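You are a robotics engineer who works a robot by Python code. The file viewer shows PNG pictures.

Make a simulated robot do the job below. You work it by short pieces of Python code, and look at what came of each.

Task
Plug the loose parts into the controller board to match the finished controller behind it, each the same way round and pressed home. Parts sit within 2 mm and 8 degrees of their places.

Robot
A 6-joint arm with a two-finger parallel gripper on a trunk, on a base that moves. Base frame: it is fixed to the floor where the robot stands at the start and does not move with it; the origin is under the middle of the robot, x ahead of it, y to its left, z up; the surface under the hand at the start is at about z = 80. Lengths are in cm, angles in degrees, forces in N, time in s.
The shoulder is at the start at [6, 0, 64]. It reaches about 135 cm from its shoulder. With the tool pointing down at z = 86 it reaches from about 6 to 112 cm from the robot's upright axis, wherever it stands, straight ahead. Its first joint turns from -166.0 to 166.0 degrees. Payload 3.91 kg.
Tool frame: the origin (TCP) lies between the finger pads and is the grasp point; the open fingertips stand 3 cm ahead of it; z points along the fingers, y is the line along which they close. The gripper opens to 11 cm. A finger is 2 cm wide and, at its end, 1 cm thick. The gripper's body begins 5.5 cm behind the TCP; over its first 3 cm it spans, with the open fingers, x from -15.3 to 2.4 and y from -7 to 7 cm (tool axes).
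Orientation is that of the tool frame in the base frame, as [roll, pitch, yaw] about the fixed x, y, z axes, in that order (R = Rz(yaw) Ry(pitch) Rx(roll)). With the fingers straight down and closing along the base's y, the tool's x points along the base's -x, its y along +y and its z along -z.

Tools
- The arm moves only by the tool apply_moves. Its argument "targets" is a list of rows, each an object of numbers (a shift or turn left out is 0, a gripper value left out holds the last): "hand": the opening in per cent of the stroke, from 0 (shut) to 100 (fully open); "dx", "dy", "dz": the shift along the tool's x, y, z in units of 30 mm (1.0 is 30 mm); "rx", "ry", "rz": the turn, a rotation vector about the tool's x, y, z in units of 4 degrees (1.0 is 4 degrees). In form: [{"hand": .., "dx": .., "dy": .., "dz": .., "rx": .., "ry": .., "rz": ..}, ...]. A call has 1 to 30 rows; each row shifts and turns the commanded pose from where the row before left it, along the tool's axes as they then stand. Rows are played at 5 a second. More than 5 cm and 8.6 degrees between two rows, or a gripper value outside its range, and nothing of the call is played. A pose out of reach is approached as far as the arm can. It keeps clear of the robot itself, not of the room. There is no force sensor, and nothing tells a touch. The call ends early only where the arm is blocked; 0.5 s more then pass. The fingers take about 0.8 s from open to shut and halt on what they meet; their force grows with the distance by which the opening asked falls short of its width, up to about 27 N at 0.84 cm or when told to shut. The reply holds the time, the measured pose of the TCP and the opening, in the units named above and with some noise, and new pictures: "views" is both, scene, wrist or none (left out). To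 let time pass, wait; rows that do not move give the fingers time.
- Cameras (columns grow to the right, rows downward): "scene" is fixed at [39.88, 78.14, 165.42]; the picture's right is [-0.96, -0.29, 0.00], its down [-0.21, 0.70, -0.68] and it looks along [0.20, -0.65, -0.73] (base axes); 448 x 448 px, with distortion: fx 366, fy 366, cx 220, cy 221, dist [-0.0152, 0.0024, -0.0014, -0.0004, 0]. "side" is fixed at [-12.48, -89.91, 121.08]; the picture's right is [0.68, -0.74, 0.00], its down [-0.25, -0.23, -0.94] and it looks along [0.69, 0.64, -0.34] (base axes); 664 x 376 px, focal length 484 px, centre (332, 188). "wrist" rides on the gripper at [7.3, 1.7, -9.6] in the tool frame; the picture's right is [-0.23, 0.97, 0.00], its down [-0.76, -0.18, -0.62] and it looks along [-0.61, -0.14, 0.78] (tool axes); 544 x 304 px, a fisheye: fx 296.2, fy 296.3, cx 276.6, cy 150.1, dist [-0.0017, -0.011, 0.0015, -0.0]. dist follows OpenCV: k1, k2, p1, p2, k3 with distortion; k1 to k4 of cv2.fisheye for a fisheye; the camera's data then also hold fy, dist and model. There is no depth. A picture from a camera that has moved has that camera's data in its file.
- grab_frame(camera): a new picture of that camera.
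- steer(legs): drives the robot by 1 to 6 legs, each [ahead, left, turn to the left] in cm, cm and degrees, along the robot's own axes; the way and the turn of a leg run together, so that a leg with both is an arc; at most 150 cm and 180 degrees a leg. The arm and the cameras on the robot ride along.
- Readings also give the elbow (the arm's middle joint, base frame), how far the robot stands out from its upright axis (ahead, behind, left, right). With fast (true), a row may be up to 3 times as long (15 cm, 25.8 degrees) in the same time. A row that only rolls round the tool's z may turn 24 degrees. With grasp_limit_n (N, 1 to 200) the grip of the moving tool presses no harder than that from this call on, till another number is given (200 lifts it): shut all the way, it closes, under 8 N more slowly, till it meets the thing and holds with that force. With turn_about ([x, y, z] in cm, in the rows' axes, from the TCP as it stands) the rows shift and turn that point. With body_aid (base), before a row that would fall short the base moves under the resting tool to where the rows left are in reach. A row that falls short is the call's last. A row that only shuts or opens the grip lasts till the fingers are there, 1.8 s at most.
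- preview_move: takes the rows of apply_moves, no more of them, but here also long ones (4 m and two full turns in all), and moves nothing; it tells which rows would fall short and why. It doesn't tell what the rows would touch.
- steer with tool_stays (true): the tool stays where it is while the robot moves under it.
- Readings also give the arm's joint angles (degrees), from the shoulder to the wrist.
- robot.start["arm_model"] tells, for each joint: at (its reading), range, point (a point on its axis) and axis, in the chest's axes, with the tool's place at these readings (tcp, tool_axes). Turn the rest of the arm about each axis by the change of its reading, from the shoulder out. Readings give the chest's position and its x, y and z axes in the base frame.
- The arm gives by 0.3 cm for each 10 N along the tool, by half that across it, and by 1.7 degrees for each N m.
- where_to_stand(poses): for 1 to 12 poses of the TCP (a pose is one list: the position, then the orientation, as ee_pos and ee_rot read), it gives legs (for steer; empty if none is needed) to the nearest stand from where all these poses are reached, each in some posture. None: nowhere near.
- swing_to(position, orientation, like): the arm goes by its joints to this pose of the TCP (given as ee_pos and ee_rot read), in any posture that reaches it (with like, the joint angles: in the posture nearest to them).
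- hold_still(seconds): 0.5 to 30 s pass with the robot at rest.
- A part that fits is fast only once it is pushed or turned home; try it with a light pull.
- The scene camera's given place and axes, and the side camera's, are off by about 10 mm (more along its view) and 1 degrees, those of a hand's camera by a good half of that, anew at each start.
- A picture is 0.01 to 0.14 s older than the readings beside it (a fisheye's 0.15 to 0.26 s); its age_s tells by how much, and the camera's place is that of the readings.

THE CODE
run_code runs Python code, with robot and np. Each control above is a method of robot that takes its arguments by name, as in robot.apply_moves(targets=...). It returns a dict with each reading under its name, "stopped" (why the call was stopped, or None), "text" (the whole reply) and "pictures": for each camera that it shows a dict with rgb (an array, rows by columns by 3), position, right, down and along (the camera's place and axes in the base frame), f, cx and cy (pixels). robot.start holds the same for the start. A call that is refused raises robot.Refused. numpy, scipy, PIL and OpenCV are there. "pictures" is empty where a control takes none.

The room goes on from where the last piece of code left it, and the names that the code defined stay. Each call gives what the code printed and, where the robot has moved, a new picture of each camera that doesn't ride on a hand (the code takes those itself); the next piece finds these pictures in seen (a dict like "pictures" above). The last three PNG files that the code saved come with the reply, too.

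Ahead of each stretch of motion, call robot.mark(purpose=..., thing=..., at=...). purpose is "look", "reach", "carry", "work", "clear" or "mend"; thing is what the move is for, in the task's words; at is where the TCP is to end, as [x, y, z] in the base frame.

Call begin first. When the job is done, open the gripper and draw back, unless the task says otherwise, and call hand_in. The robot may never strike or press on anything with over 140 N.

Request:
begin()

```text
The code runs in /workdir/runs/start0.
time_s: 0.0
ee_pos: [40.54, -41.94, 104.65]
ee_rot: [180.0, 0.1, -180.0]
finger_gap: 10.99
joint angles: [50.7, -5.3, 0.0, 98.0, 0.0, 87.2, -50.6]
elbow: [5.5, 1.14, 123.5]
robot x, y, heading: [0.27, -0.11, 0.1]
stands out: [56.0, 30.5, 30.5, 48.9]
chest position: [6.12, -0.09, 64.02]
chest axes: [[1.0, 0.0, -0.002], [0.0, 1.0, 0.0013], [0.002, -0.0013, 1.0]]
at 0 s; pictures: scene, side
```

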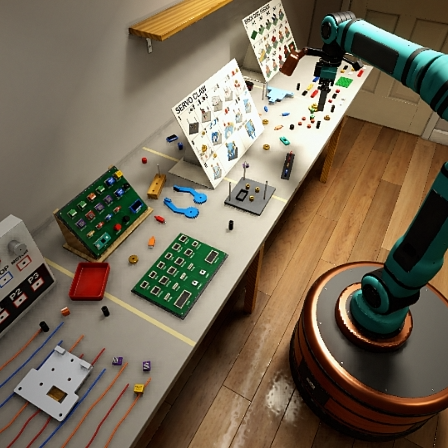

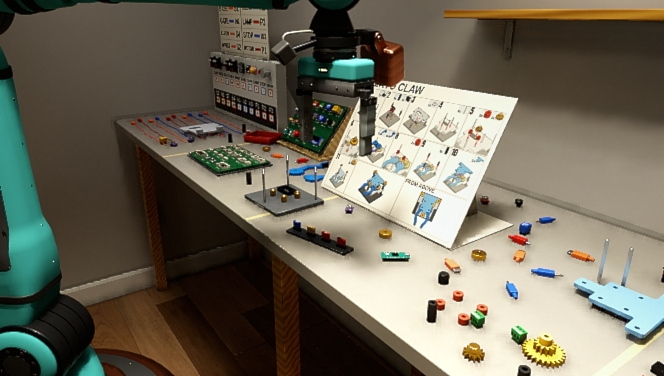

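```python
from PIL import Image
import cv2, json
print(robot.start.keys())
for k,v in robot.start.items():
    if k!='pictures': print(k, v)
for k,p in robot.start['pictures'].items():
    print(k,{a:b for a,b in p.items() if a!='rgb'})
def save(rgb,name,crop=None,s=1):
    im=Image.fromarray(np.asarray(rgb).astype(np.uint8))
    if crop: im=im.crop(crop)
    if s!=1: im=im.resize((int(im.width*s),int(im.height*s)),Image.BICUBIC)
    im.save(name)
sc=robot.start['pictures']['scene']; sd=robot.start['pictures']['side']
save(sc['rgb'],'a.png',(30,140,260,420),4)
save(sd['rgb'],'b.png',(160,70,380,220),5)
w=robot.grab_frame(camera='wrist')
print(w.keys())
p=w['pictures']['wrist'];print({a:b for a,b in p.items() if a!='rgb'})
save(p['rgb'],'c.png',None,2)
```

```text
dict_keys(['stopped', 'text', 'time_s', 'ee_pos', 'ee_rot', 'finger_gap', 'joint angles', 'elbow', 'robot x, y, heading', 'stands out', 'chest position', 'chest axes', 'pictures', 'arm_model'])
stopped None
text time_s: 0.0
ee_pos: [40.54, -41.94, 104.65]
ee_rot: [180.0, 0.1, -180.0]
finger_gap: 10.99
joint angles: [50.7, -5.3, 0.0, 98.0, 0.0, 87.2, -50.6]
elbow: [5.5, 1.14, 123.5]
robot x, y, heading: [0.27, -0.11, 0.1]
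stands out: [56.0, 30.5, 30.5, 48.9]
chest position: [6.12, -0.09, 64.02]
chest axes: [[1.0, 0.0, -0.002], [0.0, 1.0, 0.0013], [0.002, -0.0013, 1.0]]
time_s 0.0
ee_pos [40.54, -41.94, 104.65]
ee_rot [180.0, 0.1, -180.0]
finger_gap 10.99
joint angles [50.7, -5.3, 0.0, 98.0, 0.0, 87.2, -50.6]
elbow [5.5, 1.14, 123.5]
robot x, y, heading [0.27, -0.11, 0.1]
stands out [56.0, 30.5, 30.5, 48.9]
chest position [6.12, -0.09, 64.02]
chest axes [[1.0, 0.0, -0.002], [0.0, 1.0, 0.0013], [0.002, -0.0013, 1.0]]
arm_model {'at': [50.66, -5.27, 0.0, 98.05, 0.04, 87.17, -50.63], 'range': [[-164.0, 164.0], [-84.0, 118.0], [0.0, 0.0], [2.0, 147.0], [-164.0, 164.0], [-115.0, 115.0], [-172.0, 172.0]], 'point': [[-0.1, 0.06, -14.94], [-0.13, 0.08, 0.06], [-1.2, 1.37, 17.77], [-0.78, 0.81, 59.52], [10.44, -12.88, 63.33], [34.01, -41.63, 61.61], [34.03, -41.64, 54.61]], 'axis': [[0.002, -0.0013, -1.0], [0.7734, 0.634, 0.0007], [0.0, 0.0, 0.0], [0.7734, 0.634, 0.0007], [0.6333, -0.7725, -0.0461], [0.7734, 0.6339, 0.0014], [0.0032, -0.0016, -1.0]], 'slides': [False, False, False, False, False, False, False], 'tcp': [34.07, -41.66, 41.11], 'tool_axes': [[-1.0, 0.0005, -0.0032], [0.0005, 1.0, -0.0016], [0.0032, -0.0016, -1.0]]}
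scene {'position': array([ 39.88,  78.14, 165.42]), 'right': array([-0.9564, -0.2921,  0.    ]), 'down': array([-0.2143,  0.7015, -0.6797]), 'along': array([ 0.1985, -0.6501, -0.7335]), 'f': 366.0, 'cx': 220.0, 'cy': 221.0, 'fy': 366.0, 'dist': array([-0.0152,  0.0024, -0.0014, -0.0004,  0.    ]), 'model': 'radial', 'age_s': 0.034}
wrist {'position': array([ 33.15, -40.36, 114.22]), 'right': array([2.268e-01, 9.739e-01, 4.000e-04]), 'down': array([ 0.7624, -0.1778,  0.6222]), 'along': array([ 0.6061, -0.1408, -0.7829]), 'f': 296.2, 'cx': 276.6, 'cy': 150.1, 'fy': 296.3, 'dist': array([-0.0017, -0.011 ,  0.0015, -0.    ]), 'model': 'fisheye', 'age_s': 0.214}
side {'position': array([-12.48, -89.91, 121.08]), 'right': array([ 0.6768, -0.7362,  0.    ]), 'down': array([-0.2488, -0.2288, -0.9411]), 'along': array([ 0.6928,  0.637 , -0.338 ]), 'f': 483.6, 'cx': 332.0, 'cy': 188.0, 'age_s': 0.038}
dict_keys(['stopped', 'text', 'taken', 'pictures'])
{'position': array([ 33.15, -40.36, 114.22]), 'right': array([2.268e-01, 9.739e-01, 4.000e-04]), 'down': array([ 0.7624, -0.1778,  0.6222]), 'along': array([ 0.6061, -0.1408, -0.7829]), 'f': 296.2, 'cx': 276.6, 'cy': 150.1, 'fy': 296.3, 'dist': array([-0.0017, -0.011 ,  0.0015, -0.    ]), 'model': 'fisheye', 'age_s': 0.214}
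at 0 s; pictures: a.png, b.png, c.png
```

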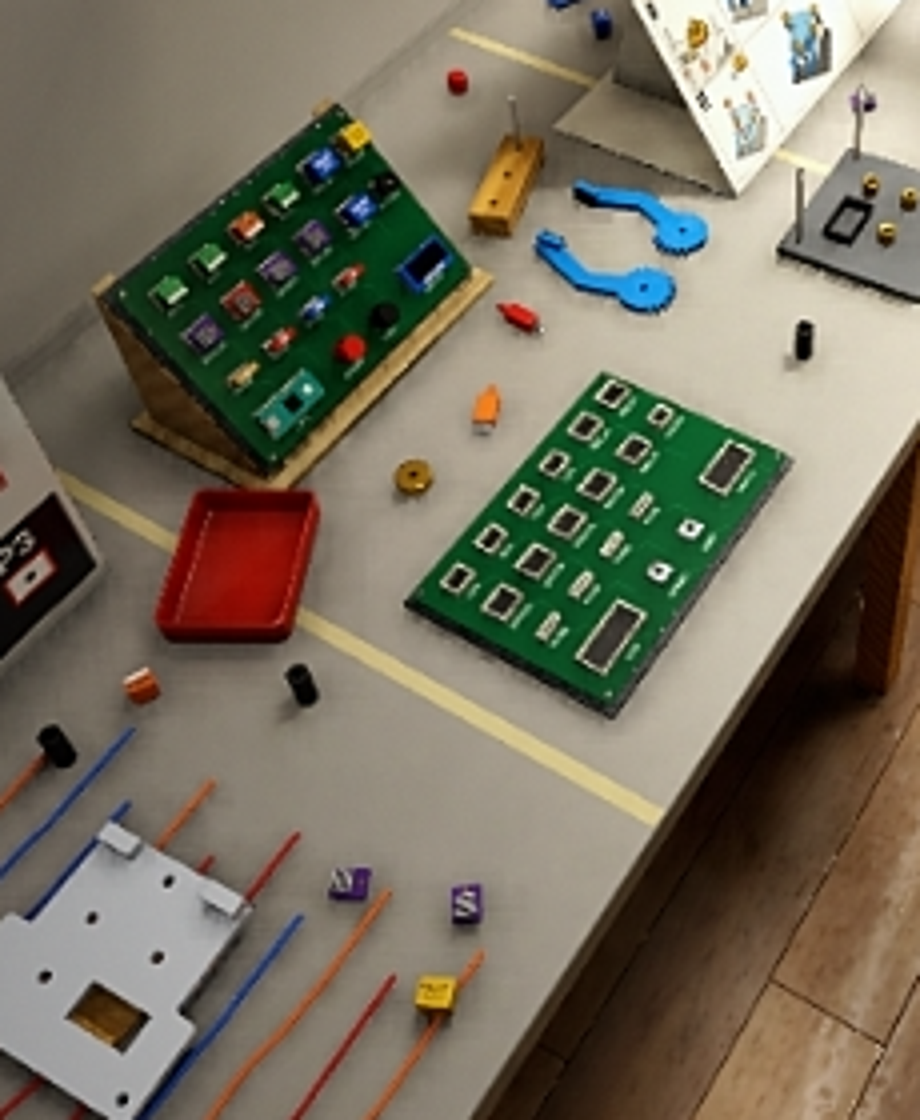

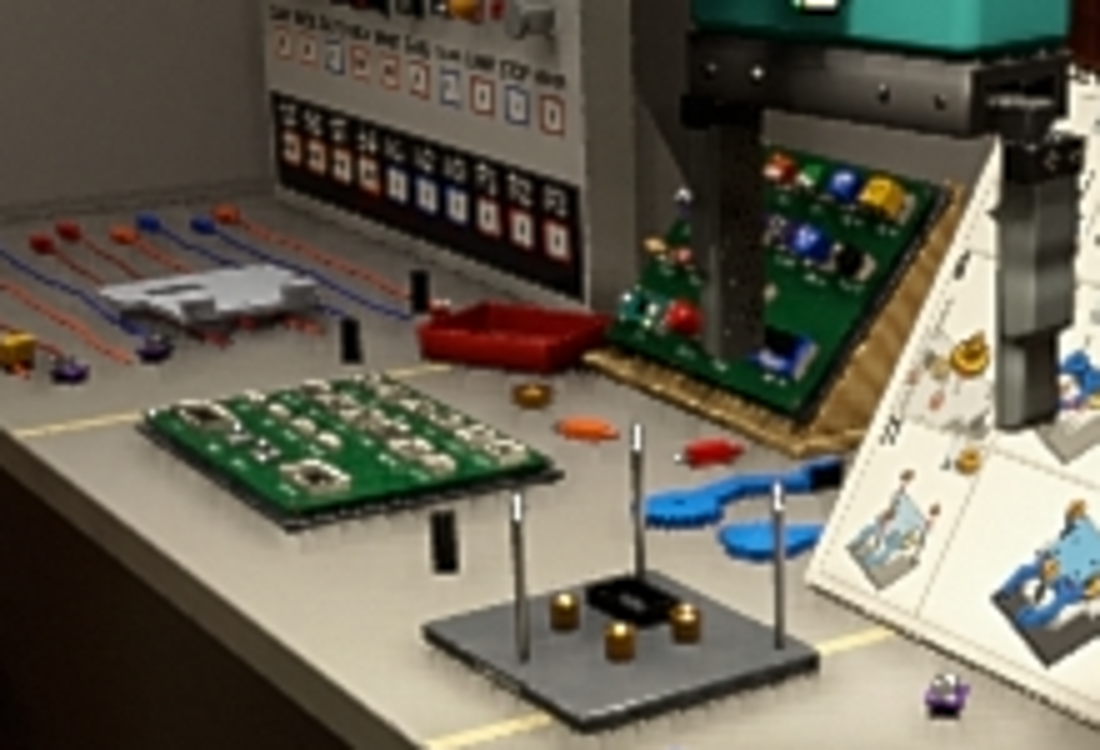

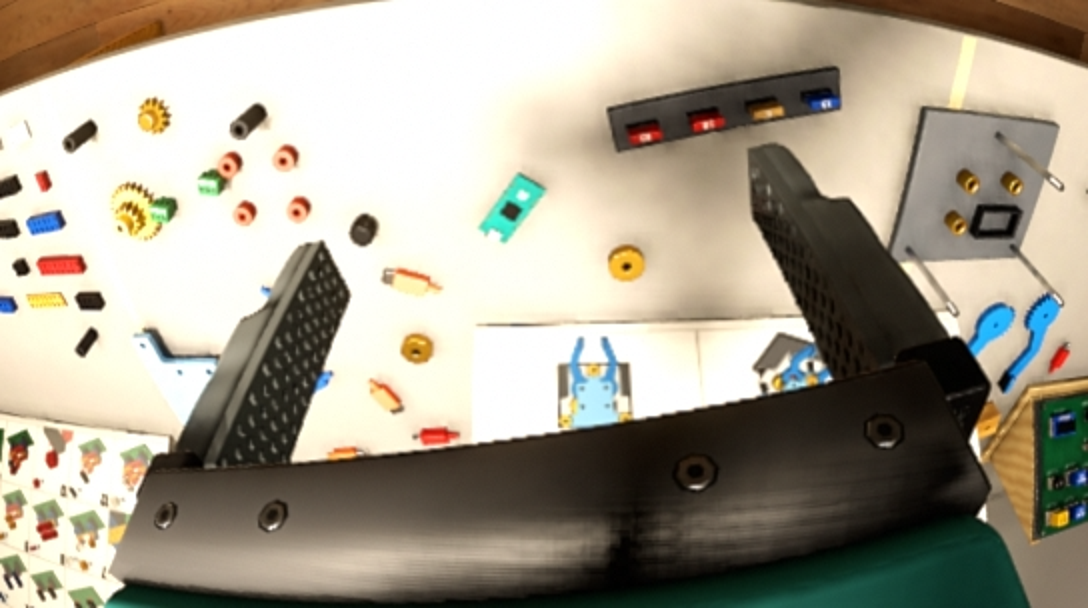

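```python
def grab(cam,n=6):
    ps=[robot.grab_frame(camera=cam)['pictures'][cam] for i in range(n)]
    p=dict(ps[-1]); p['rgb']=np.mean([q['rgb'].astype(np.float32) for q in ps],0)
    p['std']=np.std([q['rgb'].astype(np.float32) for q in ps],0).mean()
    for k in ['position','right','down','along']:
        p[k]=np.mean([q[k] for q in ps],0)
    return p
S0=grab('scene',10); D0=grab('side',10); W0=grab('wrist',10)
print(S0['std'],D0['std'],W0['std'])
def save(rgb,name,crop=None,s=1):
    im=Image.fromarray(np.clip(np.asarray(rgb),0,255).astype(np.uint8))
    if crop: im=im.crop(crop)
    if s!=1: im=im.resize((int(im.width*s),int(im.height*s)),Image.LANCZOS)
    im.save(name)
save(S0['rgb'],'a.png',(130,40,390,250),5)
save(D0['rgb'],'b.png',(320,170,664,376),4)
save(S0['rgb'],'c.png',(45,155,165,275),9)
```

```text
0.6964275 0.6989257 6.7084265
at 0 s; pictures: a.png, b.png, c.png
```

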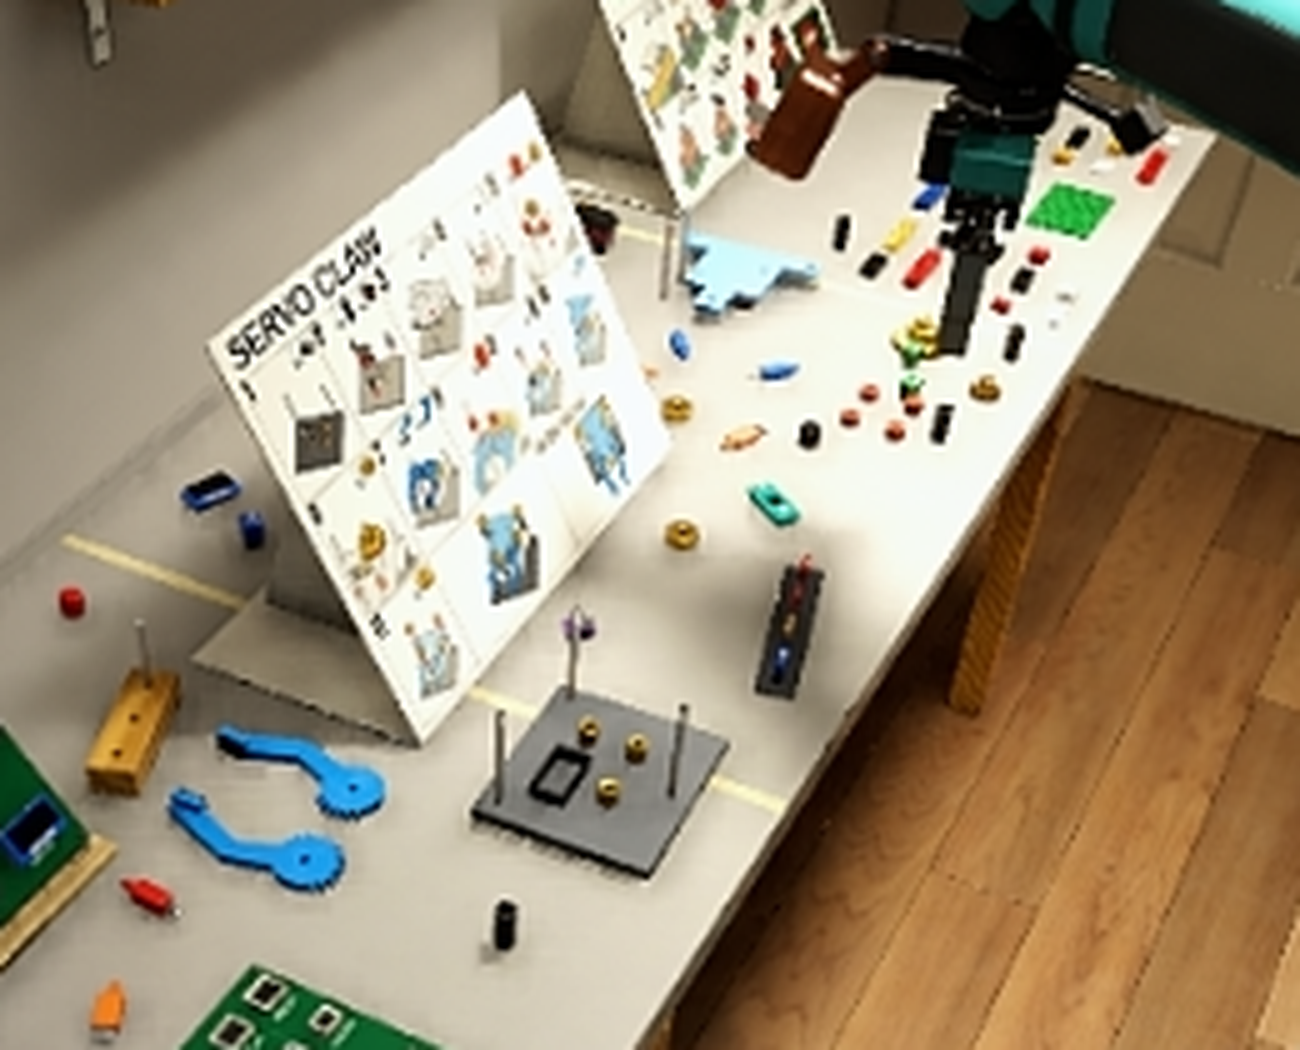

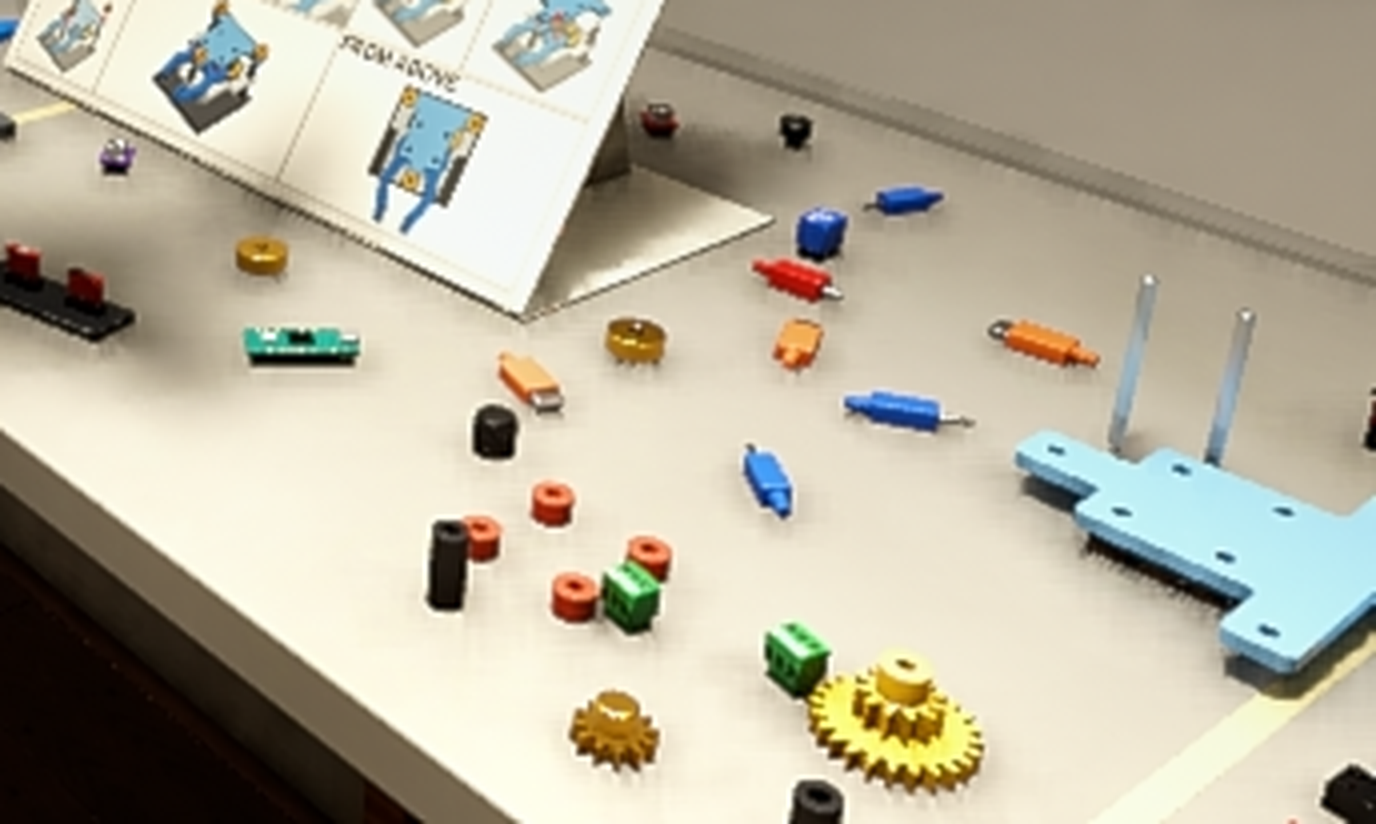

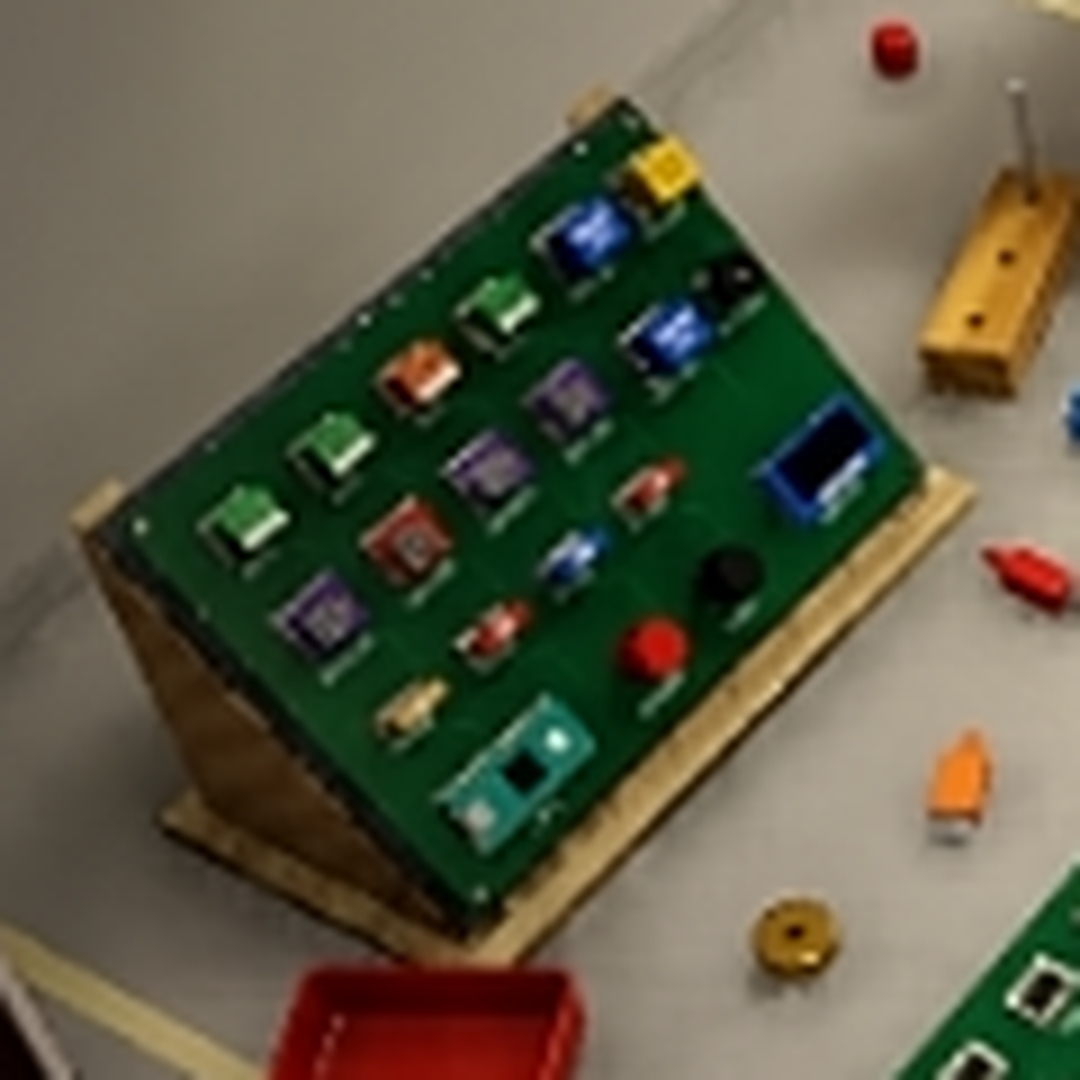

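```python
from scipy.spatial.transform import Rotation as Rot
from scipy.optimize import least_squares
def camR(p): return np.array([p['right'],p['down'],p['along']]).T
def proj_c(p,Xc):
    Xc=np.atleast_2d(Xc)
    fy=p.get('fy',p['f'])
    if p.get('model')=='fisheye':
        r=np.hypot(Xc[:,0],Xc[:,1])+1e-12; th=np.arctan2(r,Xc[:,2]); k=p['dist']
        td=th*(1+k[0]*th**2+k[1]*th**4+k[2]*th**6+k[3]*th**8)
        x=Xc[:,0]/r*td; y=Xc[:,1]/r*td
    else:
        x=Xc[:,0]/Xc[:,2]; y=Xc[:,1]/Xc[:,2]
        if 'dist' in p:
            k1,k2,p1,p2,k3=p['dist']; r2=x*x+y*y; d=1+k1*r2+k2*r2*r2+k3*r2**3
            x,y=x*d+2*p1*x*y+p2*(r2+2*x*x), y*d+p1*(r2+2*y*y)+2*p2*x*y
    return np.stack([p['f']*x+p['cx'],fy*y+p['cy']],1)
def proj(p,X):
    X=np.atleast_2d(np.asarray(X,float))
    return proj_c(p,(X-p['position'])@camR(p))
def ray_c(p,uv):
    uv=np.atleast_2d(np.asarray(uv,float)); fy=p.get('fy',p['f'])
    x=(uv[:,0]-p['cx'])/p['f']; y=(uv[:,1]-p['cy'])/fy
    if p.get('model')=='fisheye':
        td=np.hypot(x,y)+1e-12; th=td.copy(); k=p['dist']
        for i in range(15): th=td/(1+k[0]*th**2+k[1]*th**4+k[2]*th**6+k[3]*th**8)
        d=np.stack([x/td*np.sin(th),y/td*np.sin(th),np.cos(th)],1)
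    else:
        if 'dist' in p:
            K=np.eye(3); q=cv2.undistortPoints(np.stack([x,y],1).reshape(-1,1,2),K,np.array(p['dist'],float)).reshape(-1,2); x,y=q.T
        d=np.stack([x,y,np.ones_like(x)],1); d/=np.linalg.norm(d,axis=1)[:,None]
    return d
def ray(p,uv): return ray_c(p,uv)@camR(p).T
def onz(p,uv,z=80):
    d=ray(p,uv); t=(z-p['position'][2])/d[:,2]
    return p['position']+d*t[:,None]
def tri(obs):
    A=np.zeros((3,3));b=np.zeros(3)
    for p,uv in obs:
        d=ray(p,uv)[0]; M=np.eye(3)-np.outer(d,d); A+=M; b+=M@p['position']
    X=np.linalg.solve(A,b)
    return X,[np.round(proj(p,X)[0]-np.array(uv),1) for p,uv in obs]
def ortho(p,x0,x1,y0,y1,z=80,s=10,interp=cv2.INTER_CUBIC):
    # picture from above: up = +x, left = +y
    H=int(round((x1-x0)*s));W=int(round((y1-y0)*s))
    xs=x1-(np.arange(H)+.5)/s; ys=y1-(np.arange(W)+.5)/s
    X,Y=np.meshgrid(xs,ys,indexing='ij')
    P=np.stack([X.ravel(),Y.ravel(),np.full(X.size,z)],1)
    uv=proj(p,P).astype(np.float32)
    back=((P-p['position'])@p['along'])<=0
    uv[back]=-10
    return cv2.remap(np.asarray(p['rgb'],np.float32),uv[:,0].reshape(H,W),uv[:,1].reshape(H,W),interp)
def grid(im,x0,x1,y0,y1,s,step=10,col=(255,0,255)):
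    im=np.ascontiguousarray(np.clip(im,0,255).astype(np.uint8))
    for x in np.arange(np.ceil(x0/step)*step,x1,step):
        r=int((x1-x)*s); cv2.putText(im,'%g'%x,(2,r-2),0,.45,col,1)
        for y in np.arange(np.ceil(y0/step)*step,y1,step):
            c=int((y1-y)*s); cv2.drawMarker(im,(c,r),col,cv2.MARKER_CROSS,7,1)
    for y in np.arange(np.ceil(y0/step)*step,y1,step):
        c=int((y1-y)*s); cv2.putText(im,'%g'%y,(c+2,12),0,.45,col,1)
    return im
B=(20,100,-90,90)
save(grid(ortho(S0,*B,s=9),*B,9),'a.png')
save(grid(ortho(D0,*B,s=9),*B,9),'b.png')
save(grid(ortho(W0,*B,s=9),*B,9),'c.png')
```

```text
at 0 s; pictures: a.png, b.png, c.png
```

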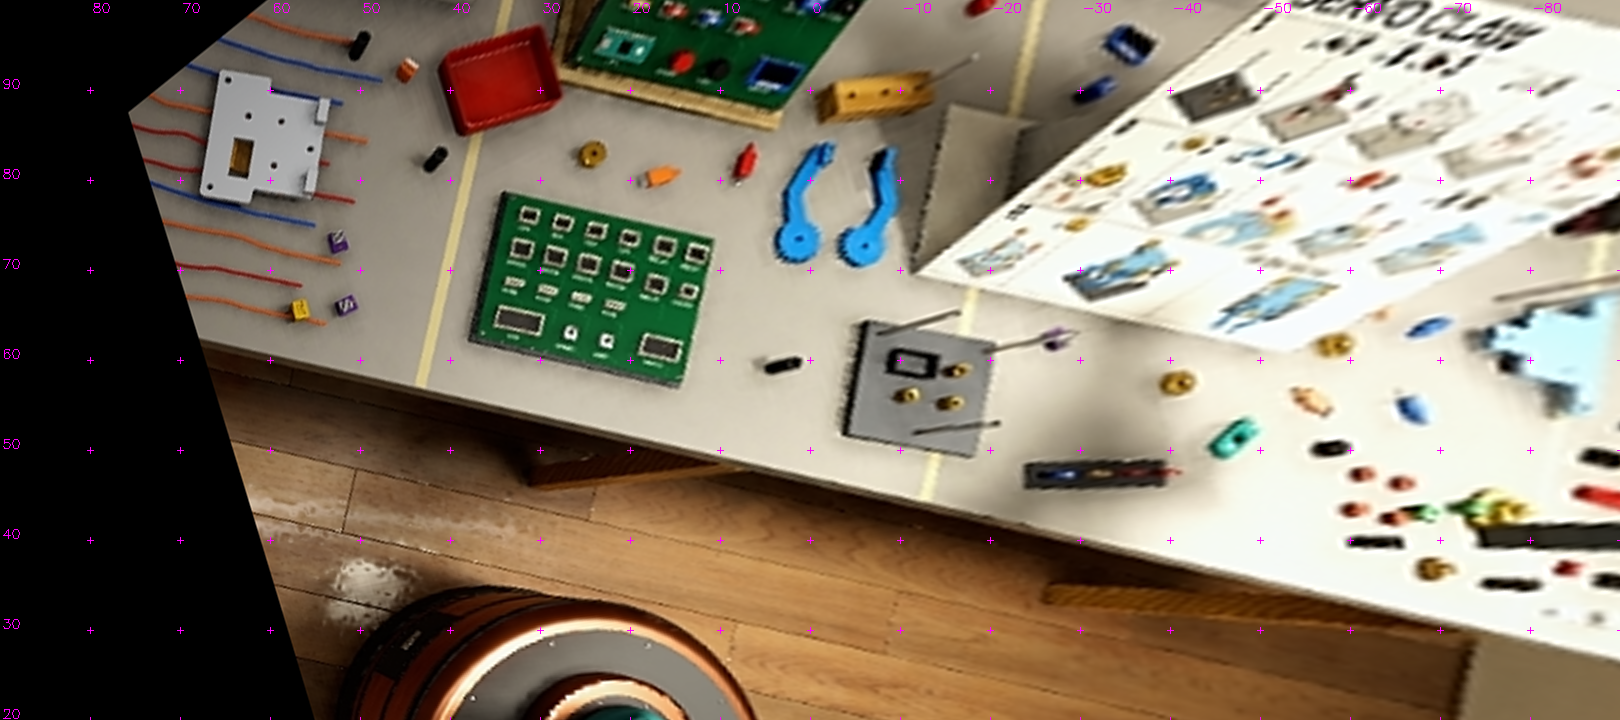

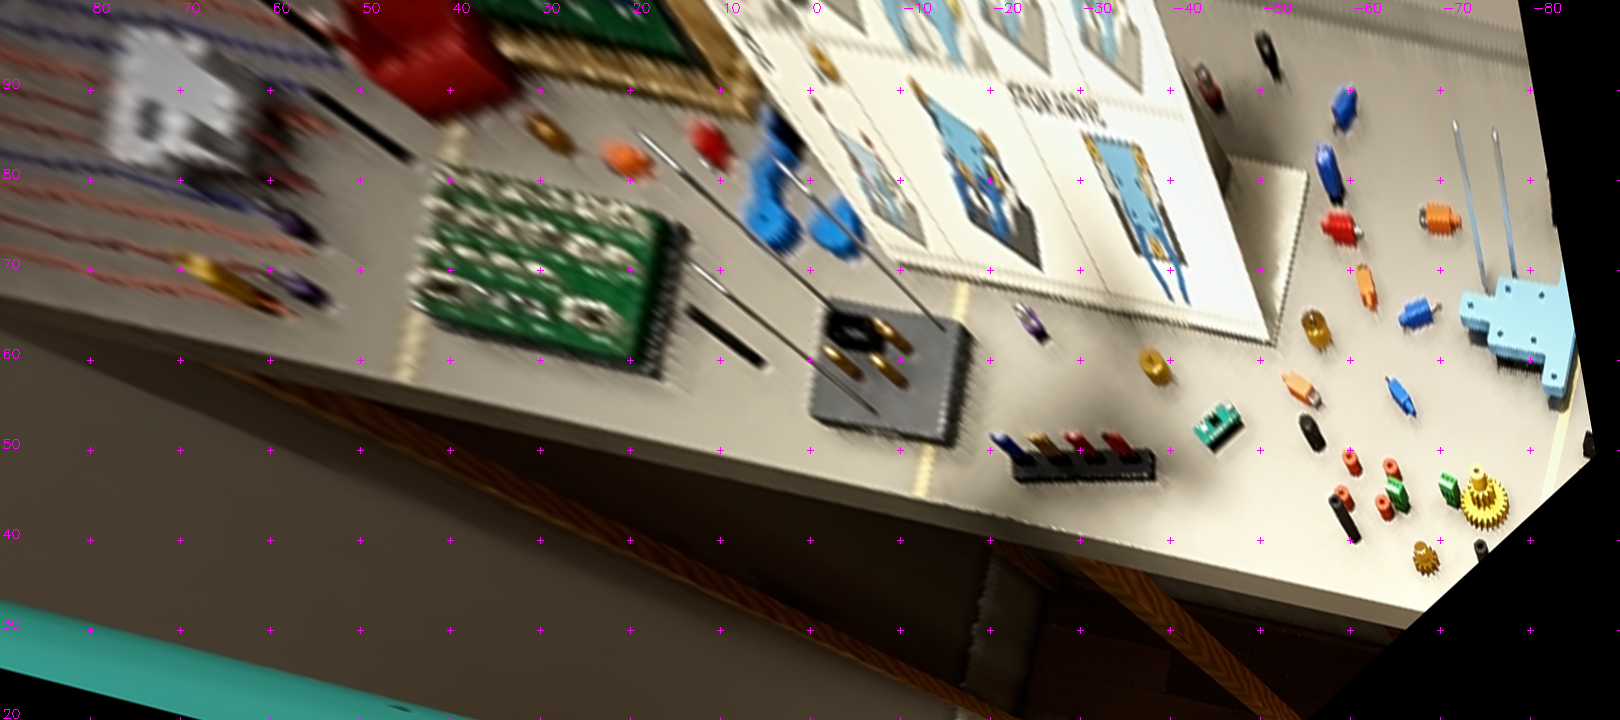

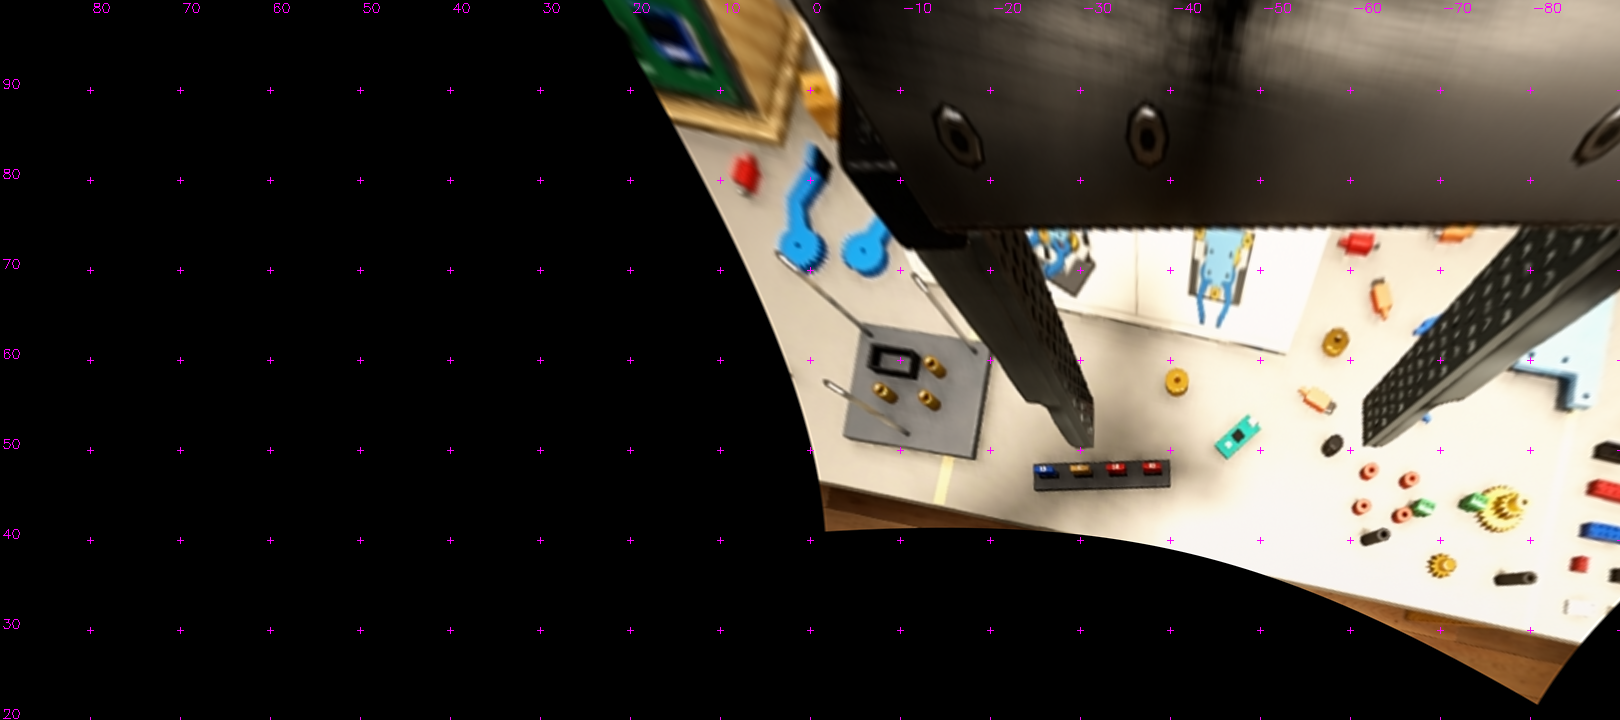

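```python
for i in range(6):
    w=robot.grab_frame(camera='wrist'); p=w['pictures']['wrist']
    print(p['position'],p['right'],p['along'],p['age_s'], p['rgb'].mean())
print(w['text'], w['taken'])
print('poster TR',tri([(S0,(235,58.4)),(D0,(518,97))]))
print('poster BR',tri([(S0,(264.4,128)),(D0,(451,249))]))
print('poster BL',tri([(S0,(214,188.4)),(D0,(321.5,186.5))]))
print([m for m in dir(robot) if not m.startswith('_')])
save(W0['rgb'],'a.png',(0,0,272,200),5)
save(W0['rgb'],'b.png',(272,0,544,200),5)
save(D0['rgb'],'c.png',None,2.4)
```

```text
[ 33.15 -40.36 114.22] [2.268e-01 9.739e-01 4.000e-04] [ 0.6061 -0.1408 -0.7829] 0.214 150.1157624645253
[ 33.15 -40.36 114.22] [2.268e-01 9.739e-01 4.000e-04] [ 0.6061 -0.1408 -0.7829] 0.214 149.01221862100104
[ 33.15 -40.36 114.22] [2.268e-01 9.739e-01 4.000e-04] [ 0.6061 -0.1408 -0.7829] 0.214 158.5689580108359
[ 33.15 -40.36 114.22] [2.268e-01 9.739e-01 4.000e-04] [ 0.6061 -0.1408 -0.7829] 0.214 150.92350764318886
[ 33.15 -40.36 114.22] [2.268e-01 9.739e-01 4.000e-04] [ 0.6061 -0.1408 -0.7829] 0.214 154.47615534700722
[ 33.15 -40.36 114.22] [2.268e-01 9.739e-01 4.000e-04] [ 0.6061 -0.1408 -0.7829] 0.214 130.8950250741744
taken 
poster TR (array([ 74.75505818, -55.15774651, 106.74253632]), [array([-0.1, -0.9]), array([-0.9,  1.6])])
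poster BR (array([ 60.53825314, -52.25676901,  80.78595095]), [array([ 0., -0.]), array([-0. ,  0.1])])
poster BL (array([ 69.31860347, -11.08898553,  80.64201281]), [array([-0.1, -0.2]), array([-0.2,  0.2])])
['Refused', 'start']
at 0 s; pictures: a.png, b.png, c.png
```

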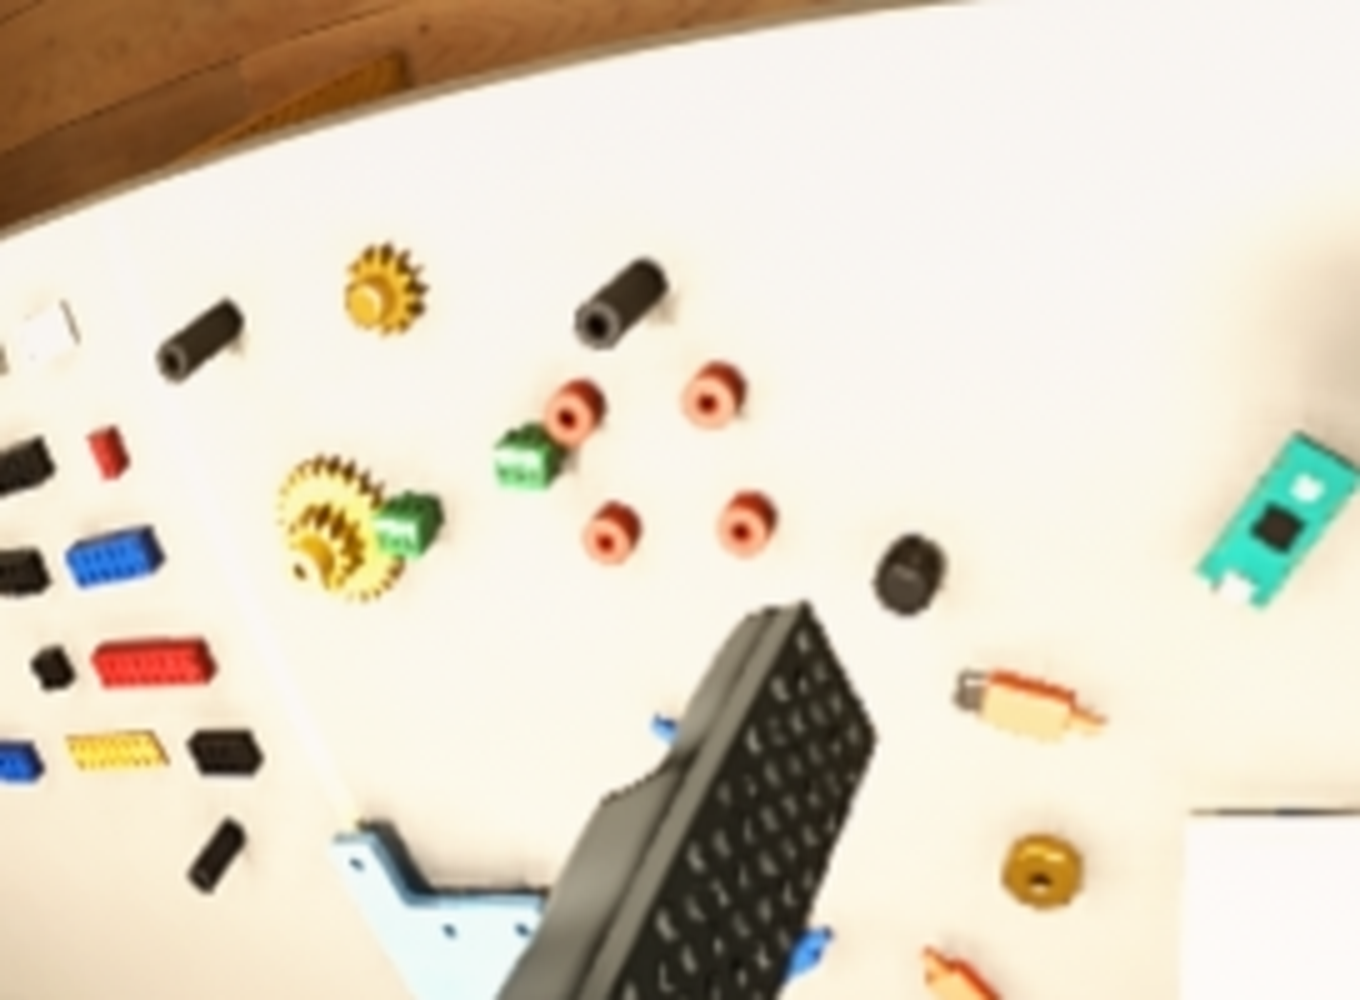

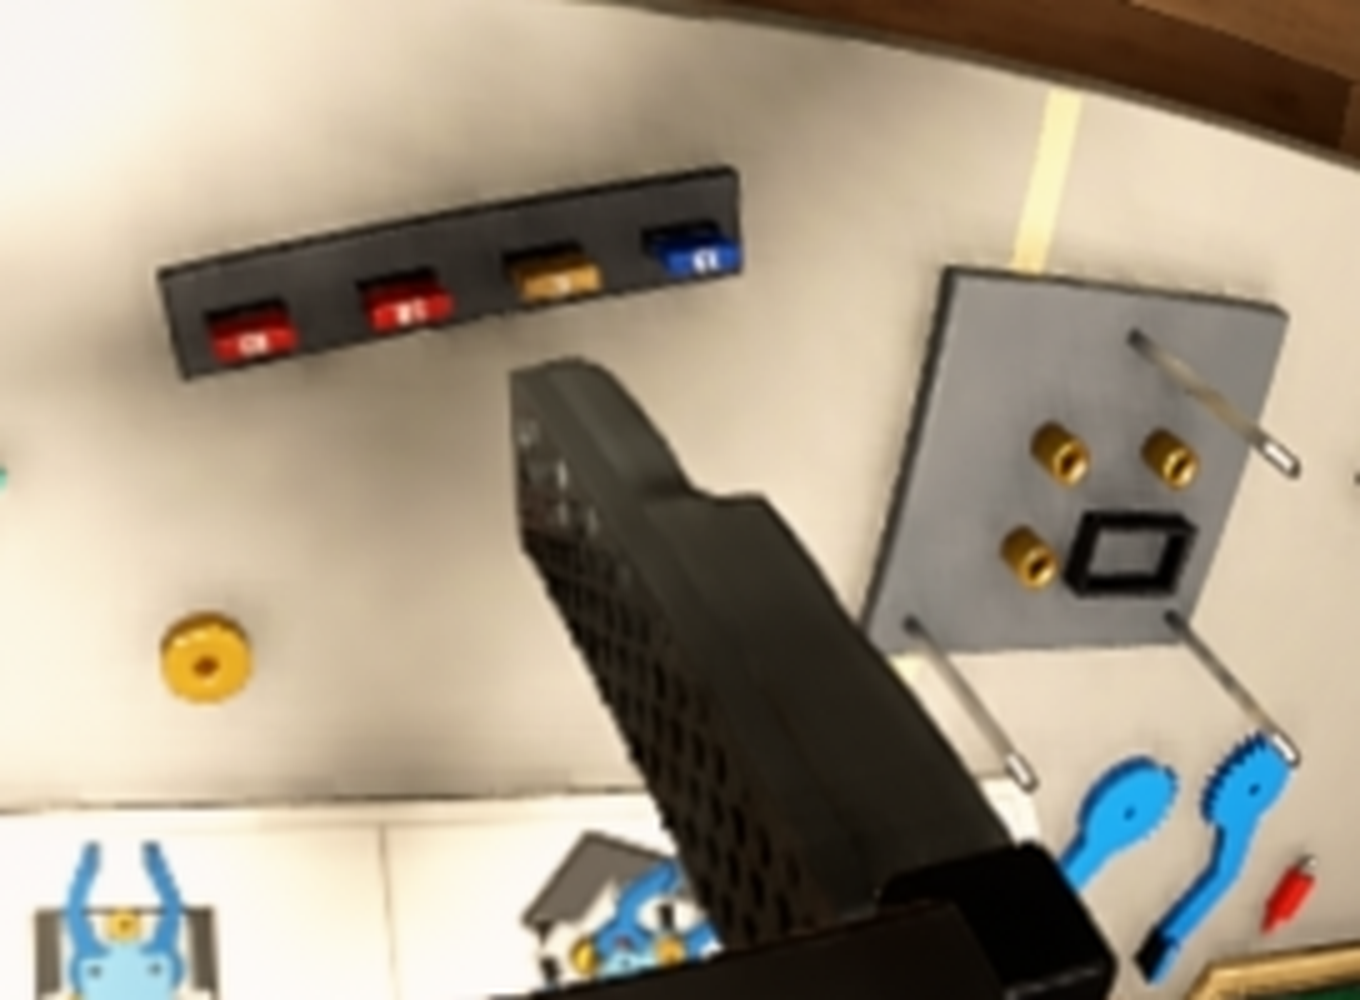

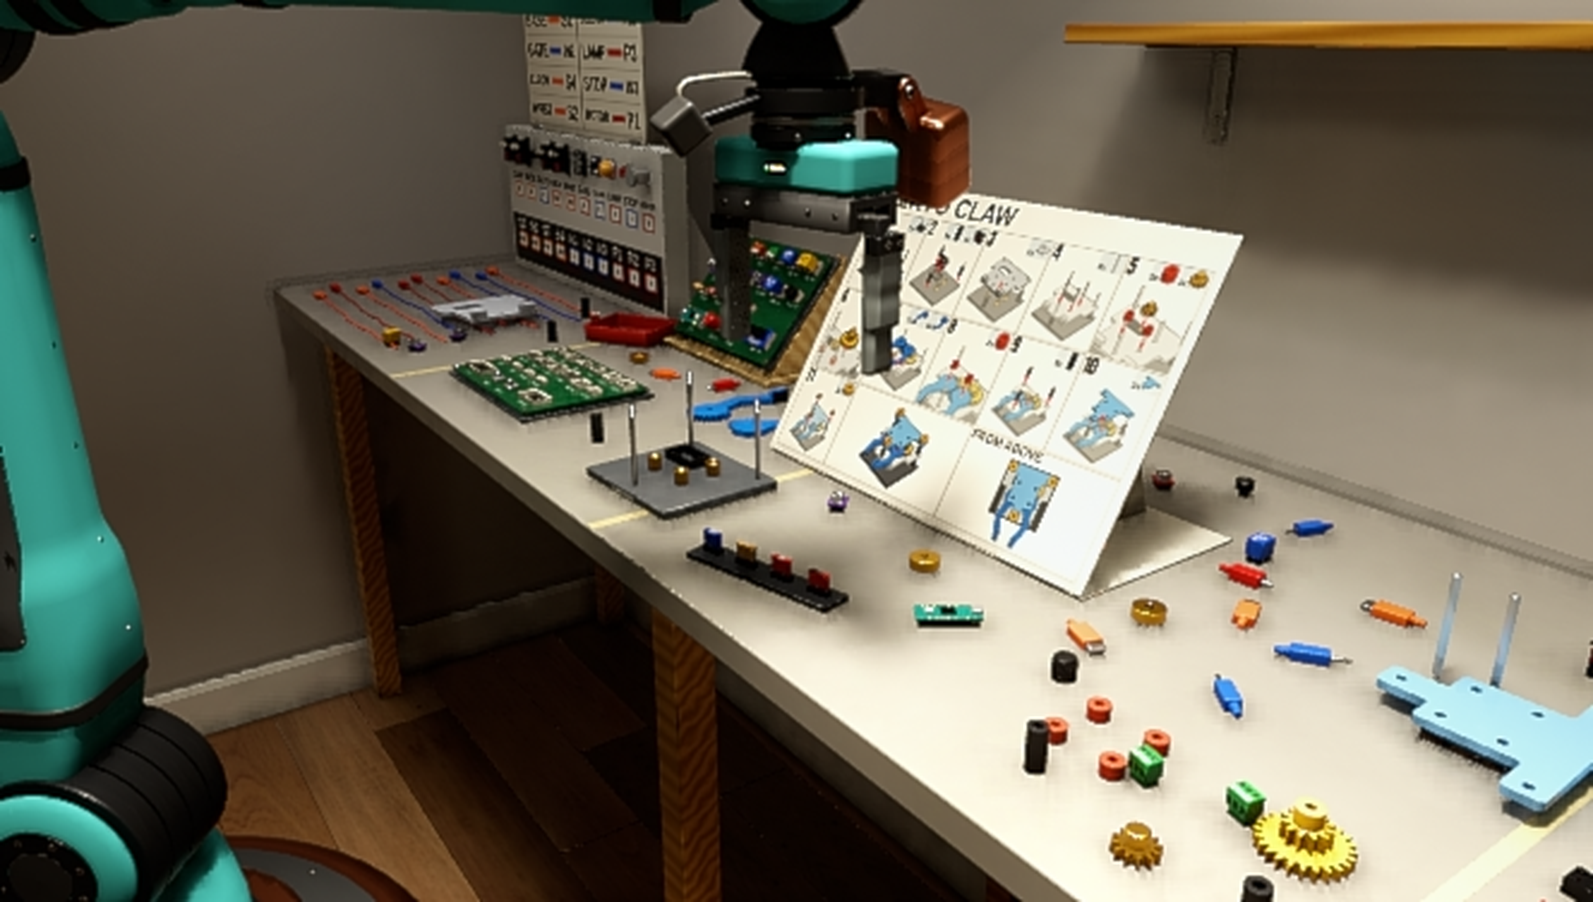

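```python
TH=np.radians(-12.0)
Rb=np.array([[np.cos(TH),-np.sin(TH),0],[np.sin(TH),np.cos(TH),0],[0,0,1]])
def uv_(X): return np.asarray(X)@Rb
def xy_(U): return np.asarray(U)@Rb.T
np.set_printoptions(precision=2,suppress=True,linewidth=160)
for n,a,b in [('ref TR',(114.4,166.1),(350,107.5)),('ref BR',(147.8,208.3),(319,152)),('ref BL',(98.1,258.9),(281,139)),
 ('board FR',(228,255),(217.5,173)),('board FL',(183,318),(187.5,152)),('board BR',(181,233),(270,162)),('board BL',(131.5,290),(235,144))]:
    X,e=tri([(S0,a),(D0,b)]); print(n,X,uv_(X),e)
save(S0['rgb'],'a.png',(100,0,448,230),4.5)
save(S0['rgb'],'b.png',(0,200,200,448),5)
save(D0['rgb'],'c.png',(100,0,420,200),5)
```

```text
ref TR [96.54  3.15 94.95] [93.78 23.15 94.95] [array([-0.1, -0.3]), array([-0.2,  0.3])]
ref BR [86.06  6.11 82.77] [82.91 23.87 82.77] [array([-0.4, -0.6]), array([-0.6,  0.6])]
ref BL [91.21 28.43 82.14] [83.3  46.78 82.14] [array([-0. , -0.1]), array([-0.1,  0.1])]
board FR [56.79 15.46 81.23] [52.34 26.93 81.23] [array([-0.6, -0.7]), array([-0.9,  0.5])]
board FL [61.93 38.26 81.72] [52.62 50.3  81.72] [array([-0.6, -0.7]), array([-0.7,  0.4])]
board BR [72.43 12.07 81.65] [68.34 26.86 81.65] [array([-0. , -0.1]), array([-0.1,  0.1])]
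board BL [77.49 34.97 81.99] [68.53 50.31 81.99] [array([0.2, 0.3]), array([ 0.2, -0.2])]
at 0 s; pictures: a.png, b.png, c.png
```

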